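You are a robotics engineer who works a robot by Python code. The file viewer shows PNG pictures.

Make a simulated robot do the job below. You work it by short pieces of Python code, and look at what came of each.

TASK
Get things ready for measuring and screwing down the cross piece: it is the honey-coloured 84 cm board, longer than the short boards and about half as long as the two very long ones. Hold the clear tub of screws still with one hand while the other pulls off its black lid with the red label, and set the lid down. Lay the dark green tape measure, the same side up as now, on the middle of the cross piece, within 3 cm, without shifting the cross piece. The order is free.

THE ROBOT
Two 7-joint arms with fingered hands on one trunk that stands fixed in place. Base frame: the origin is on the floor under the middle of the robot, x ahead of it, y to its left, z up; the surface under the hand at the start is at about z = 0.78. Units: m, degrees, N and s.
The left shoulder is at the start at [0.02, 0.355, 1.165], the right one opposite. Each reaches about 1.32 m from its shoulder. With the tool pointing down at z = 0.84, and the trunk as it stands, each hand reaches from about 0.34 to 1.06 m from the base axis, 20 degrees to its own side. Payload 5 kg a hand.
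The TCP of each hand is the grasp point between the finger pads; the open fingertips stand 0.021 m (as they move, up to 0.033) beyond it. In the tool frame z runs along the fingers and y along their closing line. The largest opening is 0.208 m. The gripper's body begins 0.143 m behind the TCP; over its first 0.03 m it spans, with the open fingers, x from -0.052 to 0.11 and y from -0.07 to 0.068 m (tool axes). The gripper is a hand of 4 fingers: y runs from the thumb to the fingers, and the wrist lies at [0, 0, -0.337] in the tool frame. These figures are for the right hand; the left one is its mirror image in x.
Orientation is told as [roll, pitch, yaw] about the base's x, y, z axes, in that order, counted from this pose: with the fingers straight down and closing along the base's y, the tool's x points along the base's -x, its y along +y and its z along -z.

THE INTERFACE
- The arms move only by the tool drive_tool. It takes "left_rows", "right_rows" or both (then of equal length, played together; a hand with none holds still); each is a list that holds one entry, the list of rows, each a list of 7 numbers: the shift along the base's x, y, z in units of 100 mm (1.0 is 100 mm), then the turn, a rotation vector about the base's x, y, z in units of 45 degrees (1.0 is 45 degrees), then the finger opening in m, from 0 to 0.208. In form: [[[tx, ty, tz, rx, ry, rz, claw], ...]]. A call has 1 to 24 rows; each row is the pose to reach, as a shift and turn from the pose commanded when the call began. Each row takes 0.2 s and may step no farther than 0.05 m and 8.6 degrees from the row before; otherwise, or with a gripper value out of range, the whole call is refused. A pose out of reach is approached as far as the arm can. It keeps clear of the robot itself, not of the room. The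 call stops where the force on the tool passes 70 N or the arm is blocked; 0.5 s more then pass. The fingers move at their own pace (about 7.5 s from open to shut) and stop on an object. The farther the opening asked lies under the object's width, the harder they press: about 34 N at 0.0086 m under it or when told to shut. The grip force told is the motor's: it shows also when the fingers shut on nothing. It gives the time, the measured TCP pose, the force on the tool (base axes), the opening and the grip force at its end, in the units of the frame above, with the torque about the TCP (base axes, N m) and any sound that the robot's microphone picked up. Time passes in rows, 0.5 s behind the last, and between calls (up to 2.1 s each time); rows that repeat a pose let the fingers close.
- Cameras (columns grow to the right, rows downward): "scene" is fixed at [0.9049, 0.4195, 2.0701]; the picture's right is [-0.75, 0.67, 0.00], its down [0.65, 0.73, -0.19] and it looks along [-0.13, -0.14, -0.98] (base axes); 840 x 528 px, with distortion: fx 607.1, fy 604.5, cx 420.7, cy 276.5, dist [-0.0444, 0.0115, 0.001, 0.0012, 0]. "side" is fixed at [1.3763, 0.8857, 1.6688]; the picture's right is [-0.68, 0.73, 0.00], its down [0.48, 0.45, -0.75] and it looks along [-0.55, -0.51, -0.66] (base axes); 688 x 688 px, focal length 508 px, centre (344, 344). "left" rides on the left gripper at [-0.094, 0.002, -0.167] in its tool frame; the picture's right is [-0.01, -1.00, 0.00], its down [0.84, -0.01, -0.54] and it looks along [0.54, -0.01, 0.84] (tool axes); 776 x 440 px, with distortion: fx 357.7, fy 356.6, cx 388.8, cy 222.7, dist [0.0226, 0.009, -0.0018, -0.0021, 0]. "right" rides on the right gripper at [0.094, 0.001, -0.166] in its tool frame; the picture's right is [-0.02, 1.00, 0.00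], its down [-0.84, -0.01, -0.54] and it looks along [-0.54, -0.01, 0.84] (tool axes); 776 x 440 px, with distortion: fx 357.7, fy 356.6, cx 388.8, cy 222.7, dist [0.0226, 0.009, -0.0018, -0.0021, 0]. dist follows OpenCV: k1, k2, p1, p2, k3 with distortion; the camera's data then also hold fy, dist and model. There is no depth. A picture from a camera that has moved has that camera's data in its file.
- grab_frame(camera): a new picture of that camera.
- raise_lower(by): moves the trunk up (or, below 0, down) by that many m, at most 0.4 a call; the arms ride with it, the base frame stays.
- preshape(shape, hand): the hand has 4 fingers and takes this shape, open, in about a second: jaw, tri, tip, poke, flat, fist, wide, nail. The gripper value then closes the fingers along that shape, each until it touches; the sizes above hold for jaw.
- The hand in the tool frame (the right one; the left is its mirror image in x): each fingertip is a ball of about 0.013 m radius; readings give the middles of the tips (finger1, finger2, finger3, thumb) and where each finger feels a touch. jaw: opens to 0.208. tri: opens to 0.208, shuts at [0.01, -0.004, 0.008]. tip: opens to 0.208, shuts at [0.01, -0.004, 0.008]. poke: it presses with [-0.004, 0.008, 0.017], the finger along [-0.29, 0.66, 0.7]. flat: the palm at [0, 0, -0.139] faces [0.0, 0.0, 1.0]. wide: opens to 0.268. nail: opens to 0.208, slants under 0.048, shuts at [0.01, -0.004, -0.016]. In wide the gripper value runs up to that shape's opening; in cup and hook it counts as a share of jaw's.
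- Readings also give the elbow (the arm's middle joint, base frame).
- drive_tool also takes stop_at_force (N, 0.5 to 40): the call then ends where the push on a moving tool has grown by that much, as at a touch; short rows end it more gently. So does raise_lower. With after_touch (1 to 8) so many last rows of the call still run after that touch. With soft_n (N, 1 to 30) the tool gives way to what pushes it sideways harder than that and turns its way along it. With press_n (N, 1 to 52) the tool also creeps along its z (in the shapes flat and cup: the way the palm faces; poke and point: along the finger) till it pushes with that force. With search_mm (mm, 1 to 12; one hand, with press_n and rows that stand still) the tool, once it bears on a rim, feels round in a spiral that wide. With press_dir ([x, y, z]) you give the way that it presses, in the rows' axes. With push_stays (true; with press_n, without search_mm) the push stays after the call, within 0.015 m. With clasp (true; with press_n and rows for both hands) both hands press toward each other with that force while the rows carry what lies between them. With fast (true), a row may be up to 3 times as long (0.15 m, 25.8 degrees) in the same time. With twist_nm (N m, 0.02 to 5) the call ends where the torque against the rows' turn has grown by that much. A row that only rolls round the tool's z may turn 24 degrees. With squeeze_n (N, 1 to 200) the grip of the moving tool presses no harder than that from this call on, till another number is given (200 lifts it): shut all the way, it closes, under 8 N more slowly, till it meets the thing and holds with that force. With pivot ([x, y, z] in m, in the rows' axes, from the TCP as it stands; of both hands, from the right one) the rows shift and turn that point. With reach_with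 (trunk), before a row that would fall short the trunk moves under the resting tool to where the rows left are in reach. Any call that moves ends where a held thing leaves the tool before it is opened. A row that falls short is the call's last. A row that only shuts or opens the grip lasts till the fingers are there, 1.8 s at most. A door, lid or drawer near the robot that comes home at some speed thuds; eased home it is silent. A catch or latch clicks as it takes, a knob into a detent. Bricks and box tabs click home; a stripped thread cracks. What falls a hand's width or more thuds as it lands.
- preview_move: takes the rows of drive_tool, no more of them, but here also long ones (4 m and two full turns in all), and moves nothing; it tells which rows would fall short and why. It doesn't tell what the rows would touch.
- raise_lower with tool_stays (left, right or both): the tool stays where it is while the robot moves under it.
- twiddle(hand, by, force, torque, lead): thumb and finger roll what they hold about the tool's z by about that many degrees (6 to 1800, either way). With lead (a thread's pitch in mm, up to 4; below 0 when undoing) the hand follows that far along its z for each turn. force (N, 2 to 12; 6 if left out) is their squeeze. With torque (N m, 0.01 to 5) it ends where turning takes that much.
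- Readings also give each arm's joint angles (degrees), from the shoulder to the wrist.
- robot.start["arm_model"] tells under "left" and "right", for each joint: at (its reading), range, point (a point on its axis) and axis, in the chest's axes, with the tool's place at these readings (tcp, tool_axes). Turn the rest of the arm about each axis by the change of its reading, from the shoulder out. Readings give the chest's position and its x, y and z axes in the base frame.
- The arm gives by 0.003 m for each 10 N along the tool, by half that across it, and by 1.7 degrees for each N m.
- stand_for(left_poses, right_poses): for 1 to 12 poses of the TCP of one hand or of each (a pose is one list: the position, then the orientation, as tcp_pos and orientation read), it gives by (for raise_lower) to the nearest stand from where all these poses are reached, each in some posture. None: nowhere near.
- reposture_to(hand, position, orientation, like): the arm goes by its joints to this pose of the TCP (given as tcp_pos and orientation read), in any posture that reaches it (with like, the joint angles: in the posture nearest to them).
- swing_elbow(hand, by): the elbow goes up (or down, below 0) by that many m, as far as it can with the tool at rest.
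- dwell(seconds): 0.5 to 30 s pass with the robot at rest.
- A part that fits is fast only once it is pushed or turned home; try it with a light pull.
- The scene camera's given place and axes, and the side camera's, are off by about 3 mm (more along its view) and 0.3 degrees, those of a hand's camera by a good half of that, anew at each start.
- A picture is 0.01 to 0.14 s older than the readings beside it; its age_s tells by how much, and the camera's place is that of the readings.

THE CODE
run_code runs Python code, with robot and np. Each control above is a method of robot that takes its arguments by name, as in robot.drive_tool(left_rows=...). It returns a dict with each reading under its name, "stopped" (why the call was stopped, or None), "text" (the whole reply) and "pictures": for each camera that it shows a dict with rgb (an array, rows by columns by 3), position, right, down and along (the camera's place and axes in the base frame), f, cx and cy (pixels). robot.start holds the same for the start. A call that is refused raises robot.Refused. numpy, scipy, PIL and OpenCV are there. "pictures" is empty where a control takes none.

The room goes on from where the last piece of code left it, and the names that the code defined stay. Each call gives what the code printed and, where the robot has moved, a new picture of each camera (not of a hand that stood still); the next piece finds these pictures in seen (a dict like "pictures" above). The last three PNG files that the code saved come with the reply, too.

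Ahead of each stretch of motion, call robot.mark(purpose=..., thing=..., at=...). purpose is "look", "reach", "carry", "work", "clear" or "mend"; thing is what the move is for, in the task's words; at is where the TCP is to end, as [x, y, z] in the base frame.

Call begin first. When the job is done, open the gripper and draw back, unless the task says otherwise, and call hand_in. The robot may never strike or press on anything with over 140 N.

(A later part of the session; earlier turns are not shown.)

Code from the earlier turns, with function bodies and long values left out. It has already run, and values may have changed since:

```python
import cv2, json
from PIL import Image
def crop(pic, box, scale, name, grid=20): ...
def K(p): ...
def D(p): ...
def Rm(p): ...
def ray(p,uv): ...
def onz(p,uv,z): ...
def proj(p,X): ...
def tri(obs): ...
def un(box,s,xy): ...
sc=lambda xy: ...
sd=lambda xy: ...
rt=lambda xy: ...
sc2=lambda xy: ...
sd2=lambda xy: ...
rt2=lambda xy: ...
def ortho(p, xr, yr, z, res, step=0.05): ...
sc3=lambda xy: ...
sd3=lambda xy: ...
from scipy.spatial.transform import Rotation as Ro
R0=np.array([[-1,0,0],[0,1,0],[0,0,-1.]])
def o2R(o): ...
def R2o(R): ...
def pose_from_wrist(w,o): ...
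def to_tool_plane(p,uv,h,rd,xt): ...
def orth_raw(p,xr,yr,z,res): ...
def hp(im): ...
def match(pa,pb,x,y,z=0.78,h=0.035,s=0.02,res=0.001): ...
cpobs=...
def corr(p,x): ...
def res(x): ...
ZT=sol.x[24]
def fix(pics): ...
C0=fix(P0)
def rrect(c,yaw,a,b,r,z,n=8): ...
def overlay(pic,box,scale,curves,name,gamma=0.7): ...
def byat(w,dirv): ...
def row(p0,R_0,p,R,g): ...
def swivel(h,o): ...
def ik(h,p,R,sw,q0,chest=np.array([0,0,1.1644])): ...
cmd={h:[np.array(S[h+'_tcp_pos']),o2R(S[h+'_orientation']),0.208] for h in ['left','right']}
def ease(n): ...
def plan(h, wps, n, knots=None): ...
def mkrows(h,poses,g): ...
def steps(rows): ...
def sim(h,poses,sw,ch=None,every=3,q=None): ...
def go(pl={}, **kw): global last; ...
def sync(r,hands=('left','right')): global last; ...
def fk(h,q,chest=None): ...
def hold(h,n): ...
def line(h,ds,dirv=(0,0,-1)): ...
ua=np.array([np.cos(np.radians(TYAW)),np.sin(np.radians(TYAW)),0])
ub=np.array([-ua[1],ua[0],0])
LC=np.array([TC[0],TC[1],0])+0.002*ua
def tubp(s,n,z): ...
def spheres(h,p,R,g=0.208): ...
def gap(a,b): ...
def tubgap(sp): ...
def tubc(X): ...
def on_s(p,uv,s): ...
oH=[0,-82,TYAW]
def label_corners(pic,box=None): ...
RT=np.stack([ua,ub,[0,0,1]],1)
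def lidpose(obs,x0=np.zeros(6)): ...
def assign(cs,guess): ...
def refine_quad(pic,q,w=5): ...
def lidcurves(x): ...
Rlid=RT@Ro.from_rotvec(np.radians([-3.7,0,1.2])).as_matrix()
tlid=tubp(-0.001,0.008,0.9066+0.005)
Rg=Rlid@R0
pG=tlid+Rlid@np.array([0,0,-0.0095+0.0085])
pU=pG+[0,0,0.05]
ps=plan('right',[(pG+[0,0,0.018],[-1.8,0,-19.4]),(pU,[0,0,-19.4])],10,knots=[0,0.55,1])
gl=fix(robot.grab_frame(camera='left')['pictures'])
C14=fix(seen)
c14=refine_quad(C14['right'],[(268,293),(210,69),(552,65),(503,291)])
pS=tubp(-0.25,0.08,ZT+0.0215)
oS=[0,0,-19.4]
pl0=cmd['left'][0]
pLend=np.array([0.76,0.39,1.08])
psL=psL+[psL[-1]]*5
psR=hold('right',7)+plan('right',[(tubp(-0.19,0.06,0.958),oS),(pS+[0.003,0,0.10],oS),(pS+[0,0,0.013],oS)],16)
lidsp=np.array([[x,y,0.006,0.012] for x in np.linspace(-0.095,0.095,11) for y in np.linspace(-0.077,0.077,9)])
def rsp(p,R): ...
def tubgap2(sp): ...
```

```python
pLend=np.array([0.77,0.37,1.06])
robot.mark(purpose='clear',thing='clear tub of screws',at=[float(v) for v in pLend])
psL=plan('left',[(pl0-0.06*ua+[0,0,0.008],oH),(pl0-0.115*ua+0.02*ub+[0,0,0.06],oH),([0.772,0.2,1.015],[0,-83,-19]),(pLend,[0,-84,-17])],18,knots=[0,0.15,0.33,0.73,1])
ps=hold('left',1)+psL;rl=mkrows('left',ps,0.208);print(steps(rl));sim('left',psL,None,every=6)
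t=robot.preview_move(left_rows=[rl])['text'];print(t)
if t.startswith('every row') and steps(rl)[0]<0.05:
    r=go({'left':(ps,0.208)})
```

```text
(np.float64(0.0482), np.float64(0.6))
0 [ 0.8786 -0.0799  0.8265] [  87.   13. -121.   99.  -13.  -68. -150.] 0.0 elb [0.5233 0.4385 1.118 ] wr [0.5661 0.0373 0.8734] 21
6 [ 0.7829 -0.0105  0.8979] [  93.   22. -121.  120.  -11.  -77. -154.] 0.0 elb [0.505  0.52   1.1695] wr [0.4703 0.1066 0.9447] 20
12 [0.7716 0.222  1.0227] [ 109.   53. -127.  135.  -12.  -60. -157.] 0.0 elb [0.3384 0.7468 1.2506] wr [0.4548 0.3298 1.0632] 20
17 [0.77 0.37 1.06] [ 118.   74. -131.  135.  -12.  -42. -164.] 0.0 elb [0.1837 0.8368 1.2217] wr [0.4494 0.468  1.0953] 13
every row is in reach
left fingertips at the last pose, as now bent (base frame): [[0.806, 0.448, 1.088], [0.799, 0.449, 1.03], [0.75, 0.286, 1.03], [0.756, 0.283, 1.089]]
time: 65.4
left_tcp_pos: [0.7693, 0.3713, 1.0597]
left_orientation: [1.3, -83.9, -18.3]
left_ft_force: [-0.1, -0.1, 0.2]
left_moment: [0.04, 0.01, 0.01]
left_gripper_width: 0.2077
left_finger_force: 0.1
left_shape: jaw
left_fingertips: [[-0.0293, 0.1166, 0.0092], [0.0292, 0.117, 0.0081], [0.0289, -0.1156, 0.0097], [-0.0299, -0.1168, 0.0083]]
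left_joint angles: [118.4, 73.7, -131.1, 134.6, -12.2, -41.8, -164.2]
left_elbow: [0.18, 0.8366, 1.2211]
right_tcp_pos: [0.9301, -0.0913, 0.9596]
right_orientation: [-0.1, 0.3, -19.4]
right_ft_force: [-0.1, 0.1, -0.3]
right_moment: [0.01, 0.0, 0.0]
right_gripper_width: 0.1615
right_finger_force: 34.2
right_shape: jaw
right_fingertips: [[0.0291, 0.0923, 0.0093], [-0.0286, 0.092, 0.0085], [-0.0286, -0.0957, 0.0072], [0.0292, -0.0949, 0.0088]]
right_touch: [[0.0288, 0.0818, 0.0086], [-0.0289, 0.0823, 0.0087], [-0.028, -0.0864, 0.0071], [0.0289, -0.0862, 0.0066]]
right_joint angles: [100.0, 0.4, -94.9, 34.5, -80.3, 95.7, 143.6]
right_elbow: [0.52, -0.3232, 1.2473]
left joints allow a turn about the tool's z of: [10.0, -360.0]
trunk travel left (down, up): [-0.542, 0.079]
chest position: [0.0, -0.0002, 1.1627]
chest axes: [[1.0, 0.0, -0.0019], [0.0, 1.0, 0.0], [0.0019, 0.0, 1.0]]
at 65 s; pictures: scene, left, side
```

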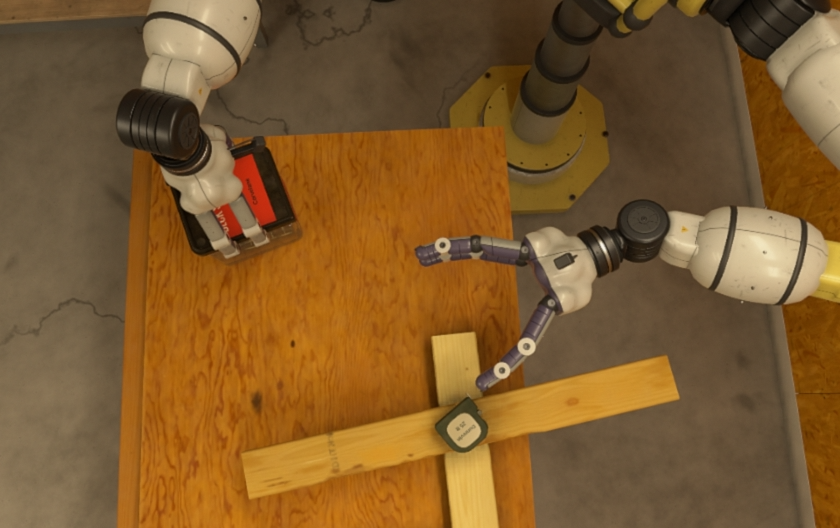

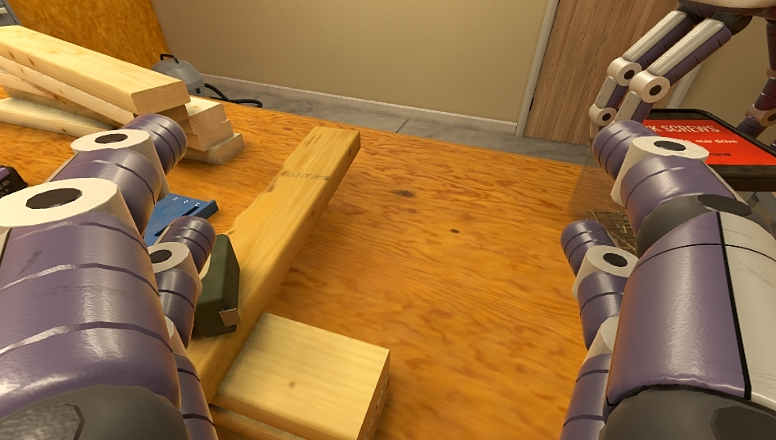

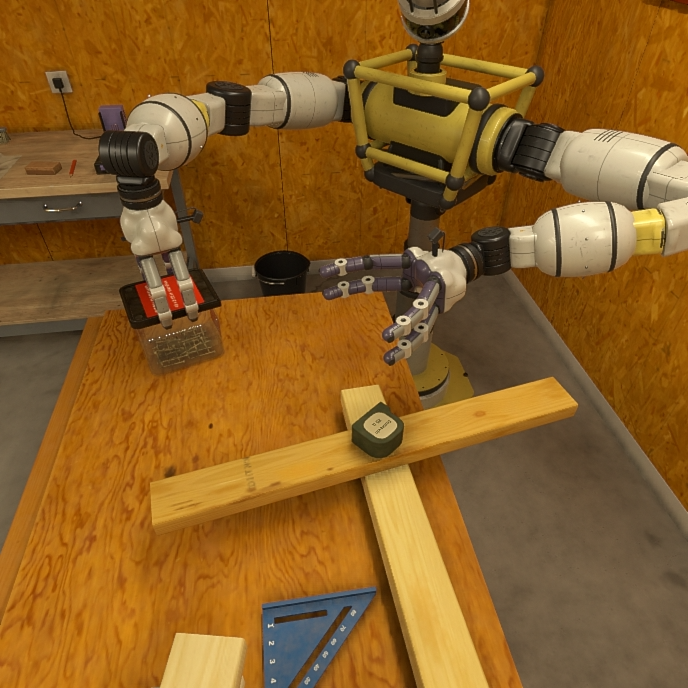

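```python
pS=tubp(-0.26,0.075,ZT+0.0215);oS=[0,0,-3]
psR=plan('right',[(tubp(-0.20,0.058,0.958),[0,0,-6]),(pS+[0.003,0,0.10],oS),(pS+[0,0,0.009],oS)],15)
rr=mkrows('right',psR,0.145);t=robot.preview_move(right_rows=[rr])['text'];print(steps(rr),t)
g1=min(tubgap2(rsp(*a)) for a in psR);g2=min(gap(spheres('left',*cmd['left'][:2]),rsp(*a)) for a in psR);print(g1,g2)
if t.startswith('every row') and g1>0.025 and g2>0.04:
    robot.mark(purpose='carry',thing='black lid with the red label',at=[float(v) for v in pS])
    r=go({'right':(psR,0.145)})
    if not r['stopped']:
        r=go({'right':(line('right',[0.002,0.004,0.0055]+list(0.0055+0.001*np.arange(1,10))),0.145)},stop_at_force=3)
```

```text
(np.float64(0.0367), np.float64(2.3)) every row is in reach
right fingertips at the last pose, as now bent (base frame): [[0.686, 0.157, 0.799], [0.744, 0.154, 0.799], [0.734, -0.033, 0.8], [0.676, -0.029, 0.799]]
0.02905697386198391 0.08489604360595744
time: 68.8
left_tcp_pos: [0.7698, 0.3713, 1.0596]
left_orientation: [1.1, -83.9, -18.3]
left_ft_force: [0.5, -0.2, -0.2]
left_moment: [-0.02, 0.02, -0.02]
left_gripper_width: 0.2077
left_finger_force: 0.0
left_shape: jaw
left_fingertips: [[-0.0293, 0.1166, 0.0092], [0.0292, 0.117, 0.0081], [0.0289, -0.1156, 0.0097], [-0.0299, -0.1168, 0.0083]]
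left_joint angles: [118.4, 73.7, -131.1, 134.6, -12.1, -41.8, -164.2]
left_elbow: [0.184, 0.8342, 1.2215]
right_tcp_pos: [0.7107, 0.0647, 0.8096]
right_orientation: [0.1, 0.1, -2.8]
right_ft_force: [0.0, 0.0, -0.5]
right_moment: [-0.01, 0.01, -0.01]
right_gripper_width: 0.1615
right_finger_force: 33.9
right_shape: jaw
right_fingertips: [[0.0291, 0.0923, 0.0093], [-0.0286, 0.092, 0.0085], [-0.0286, -0.0957, 0.0072], [0.0292, -0.0949, 0.0088]]
right_touch: [[0.0293, 0.0818, 0.0092], [-0.0289, 0.0813, 0.0095], [-0.0284, -0.0863, 0.0079], [0.029, -0.0857, 0.0071]]
right_joint angles: [94.0, 5.7, -97.4, 78.1, -84.7, 84.0, 164.7]
right_elbow: [0.5296, -0.37, 1.1915]
right joints allow a turn about the tool's z of: [10.0, -330.0]
trunk travel left (down, up): [-0.542, 0.079]
chest position: [0.0003, -0.0002, 1.1627]
chest axes: [[1.0, 0.0, -0.0022], [0.0, 1.0, 0.0], [0.0022, 0.0, 1.0]]
time: 70.3
left_tcp_pos: [0.7697, 0.3714, 1.0597]
left_orientation: [1.1, -84.0, -18.3]
left_ft_force: [-0.7, 0.0, -0.3]
left_moment: [0.03, -0.02, 0.0]
left_gripper_width: 0.2077
left_finger_force: 0.2
left_shape: jaw
left_fingertips: [[-0.0293, 0.1166, 0.0092], [0.0292, 0.117, 0.0081], [0.0289, -0.1156, 0.0097], [-0.0299, -0.1168, 0.0083]]
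left_joint angles: [118.4, 73.7, -131.0, 134.6, -12.2, -41.8, -164.1]
left_elbow: [0.1792, 0.8376, 1.2233]
right_tcp_pos: [0.711, 0.0637, 0.8027]
right_orientation: [0.1, 0.1, -3.0]
right_ft_force: [-0.6, 0.1, 1.0]
right_moment: [0.08, -0.01, 0.0]
right_gripper_width: 0.1612
right_finger_force: 34.4
right_shape: jaw
right_fingertips: [[0.0291, 0.0923, 0.0093], [-0.0286, 0.092, 0.0085], [-0.0286, -0.0957, 0.0072], [0.0292, -0.0949, 0.0088]]
right_touch: [[0.0284, 0.0832, 0.0091], [-0.0289, 0.0818, 0.0091], [-0.0291, -0.0852, 0.0081], [0.0293, -0.0858, 0.0072]]
right_joint angles: [93.6, 5.8, -97.6, 78.2, -85.0, 83.6, 164.8]
right_elbow: [0.5292, -0.3685, 1.1899]
right joints allow a turn about the tool's z of: [10.0, -330.0]
trunk travel left (down, up): [-0.54, 0.081]
chest position: [0.0001, -0.0002, 1.1627]
chest axes: [[1.0, 0.0, -0.002], [0.0, 1.0, 0.0], [0.002, 0.0, 1.0]]
stopped in row 5 (right hand): the force on the tool changed by as much as was asked; the commanded pose now lies on the row's line, as far along as the tool got
at 70 s; pictures: scene, right, side
```

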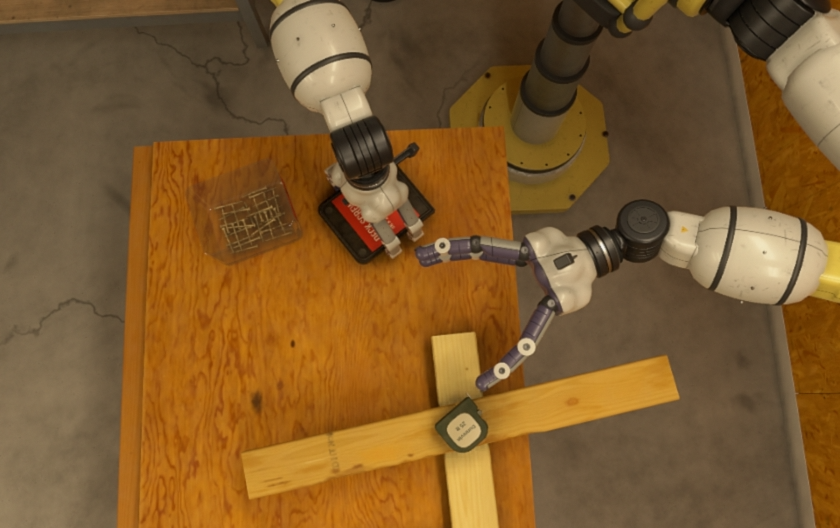

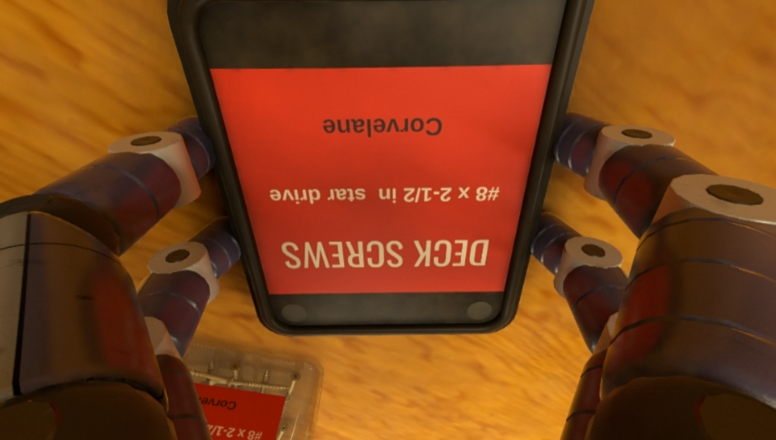

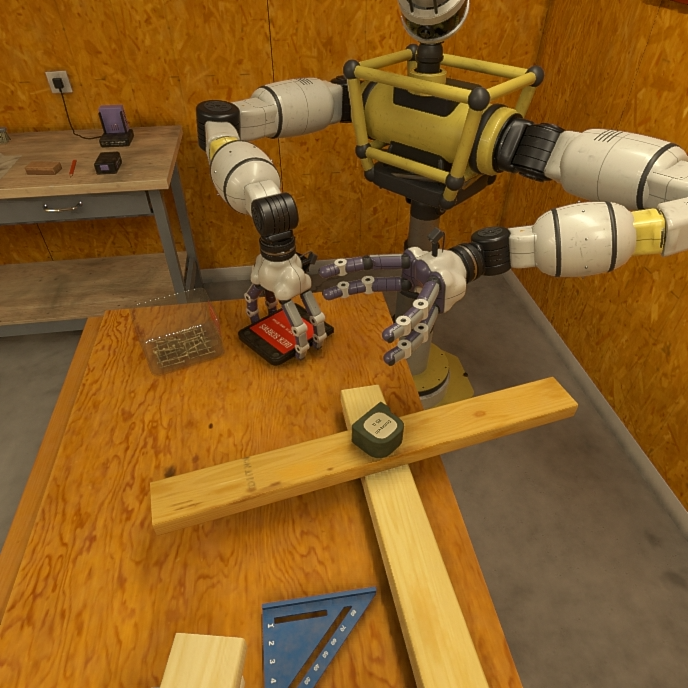

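```python
pr0=cmd['right'][0];pRend=np.array([0.67,-0.10,1.03])
robot.mark(purpose='clear',thing='black lid with the red label',at=[float(v) for v in pRend])
ps=hold('right',1)+plan('right',[(pr0+[0,0,0.06],oS),(pRend,oS)],12)
rr=mkrows('right',ps,0.2);print(steps(rr),min(tubgap2(spheres('right',*a)) for a in ps))
r=go({'right':(ps,0.2)})
```

```text
(np.float64(0.0392), np.float64(0.1)) 0.08744077918815975
time: 74.4
left_tcp_pos: [0.7695, 0.3712, 1.0598]
left_orientation: [1.3, -84.0, -18.5]
left_ft_force: [-0.3, 0.8, -0.4]
left_moment: [0.01, 0.02, 0.0]
left_gripper_width: 0.2077
left_finger_force: 0.0
left_shape: jaw
left_fingertips: [[-0.0293, 0.1166, 0.0092], [0.0292, 0.117, 0.0081], [0.0289, -0.1156, 0.0097], [-0.0299, -0.1168, 0.0083]]
left_joint angles: [118.4, 73.7, -131.0, 134.6, -12.2, -41.8, -164.1]
left_elbow: [0.1828, 0.8371, 1.2226]
right_tcp_pos: [0.6684, -0.0992, 1.0295]
right_orientation: [0.4, -0.2, -2.8]
right_ft_force: [-0.1, 0.0, 0.1]
right_moment: [0.02, -0.02, 0.03]
right_gripper_width: 0.2003
right_finger_force: 0.1
right_shape: jaw
right_fingertips: [[0.0295, 0.1119, 0.0075], [-0.029, 0.1138, 0.0086], [-0.0291, -0.1133, 0.008], [0.0286, -0.1121, 0.0097]]
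right_joint angles: [106.6, 24.1, -88.6, 93.7, -74.4, 96.6, 163.6]
right_elbow: [0.481, -0.5254, 1.3014]
right joints allow a turn about the tool's z of: [10.0, -330.0]
trunk travel left (down, up): [-0.54, 0.081]
chest position: [0.0, -0.0004, 1.1627]
chest axes: [[1.0, 0.0001, -0.0019], [-0.0001, 1.0, 0.0002], [0.0019, -0.0002, 1.0]]
at 74 s; pictures: scene, right, side
```

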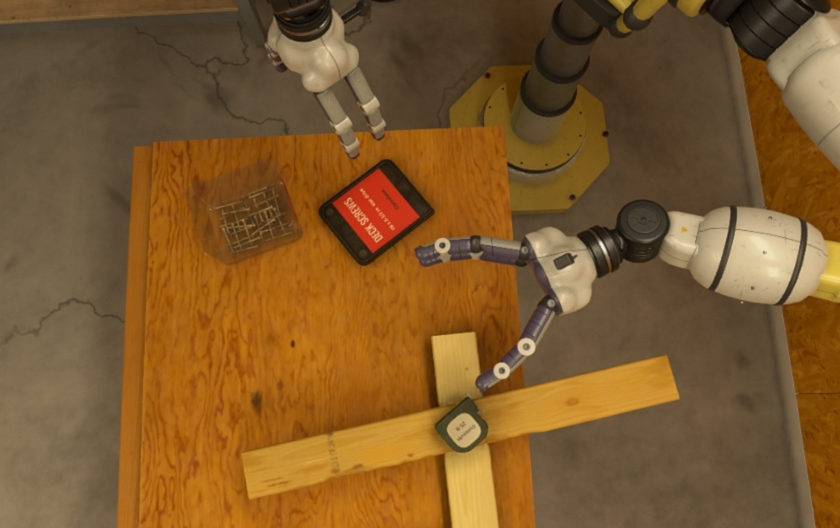

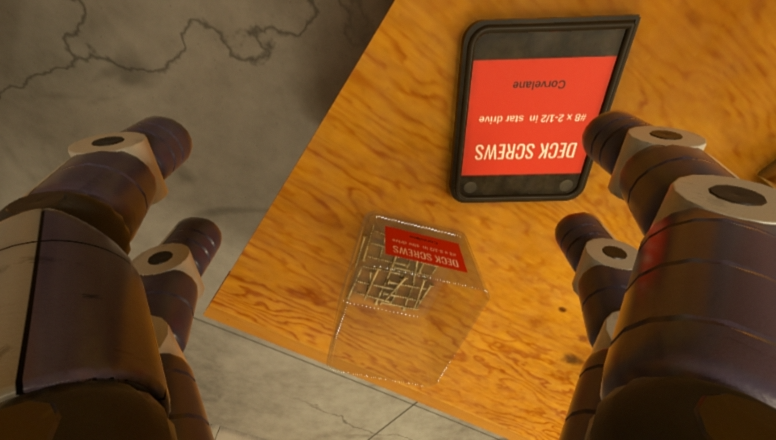

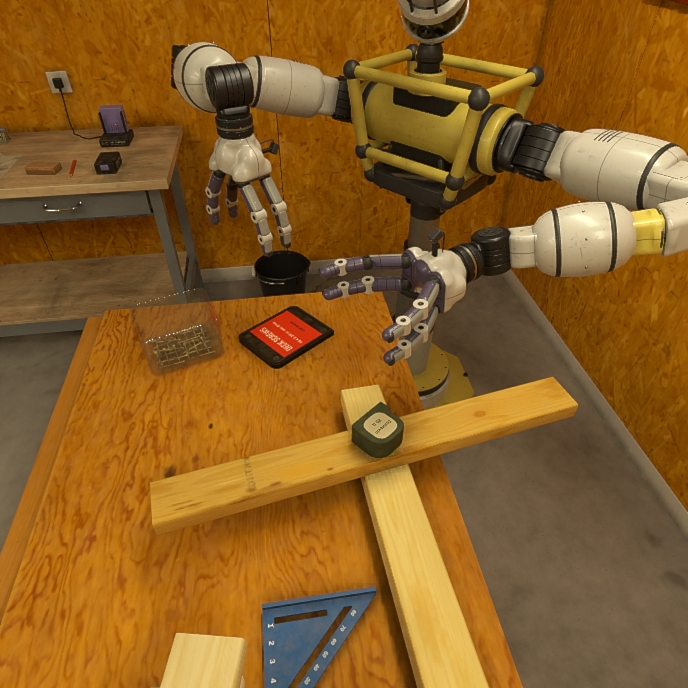

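```python
CF=fix(seen)
def shiftpx(k,uv,h=12,s=6):
    g=lambda p:cv2.cvtColor(p['rgb'],cv2.COLOR_RGB2GRAY).astype(np.float32)
    u,v=int(uv[0]),int(uv[1]);c=cv2.matchTemplate(g(CF[k])[v-h-s:v+h+s,u-h-s:u+h+s],g(C0[k])[v-h:v+h,u-h:u+h],cv2.TM_CCOEFF_NORMED)
    i,j=np.unravel_index(c.argmax(),c.shape);return int(j-s),int(i-s),round(float(c.max()),2)
print('cross piece corners',[shiftpx(k,uv) for o in cpobs[:4] for k,uv in o])
print('tub screws',shiftpx('side',(180,356),10),'square',shiftpx('side',(300,615)))
im=ortho(CF['scene'],(0.80,0.96),(0.443,0.603),0.942,0.0002,0.01)
cv2.circle(im,(400,400),150,(255,255,255),1);cv2.drawMarker(im,(400,400),(255,0,0),cv2.MARKER_CROSS,20,2);Image.fromarray(im).save('a.png')
```

```text
cross piece corners [(0, 0, 1.0), (0, 0, 0.95), (0, 0, 1.0), (0, 0, 1.0), (0, 0, 1.0), (0, 0, 1.0), (0, 0, 0.99), (0, 0, 1.0)]
tub screws (0, 0, 0.79) square (0, 0, 1.0)
at 74 s; pictures: a.png
```

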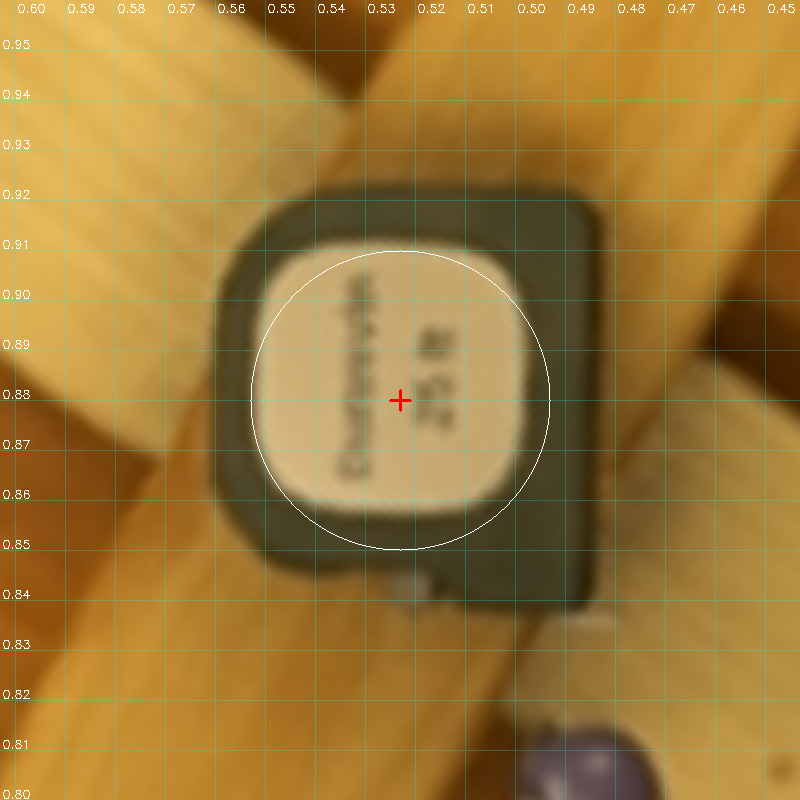

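Request:
hand_in()

```text
Handed in.
```

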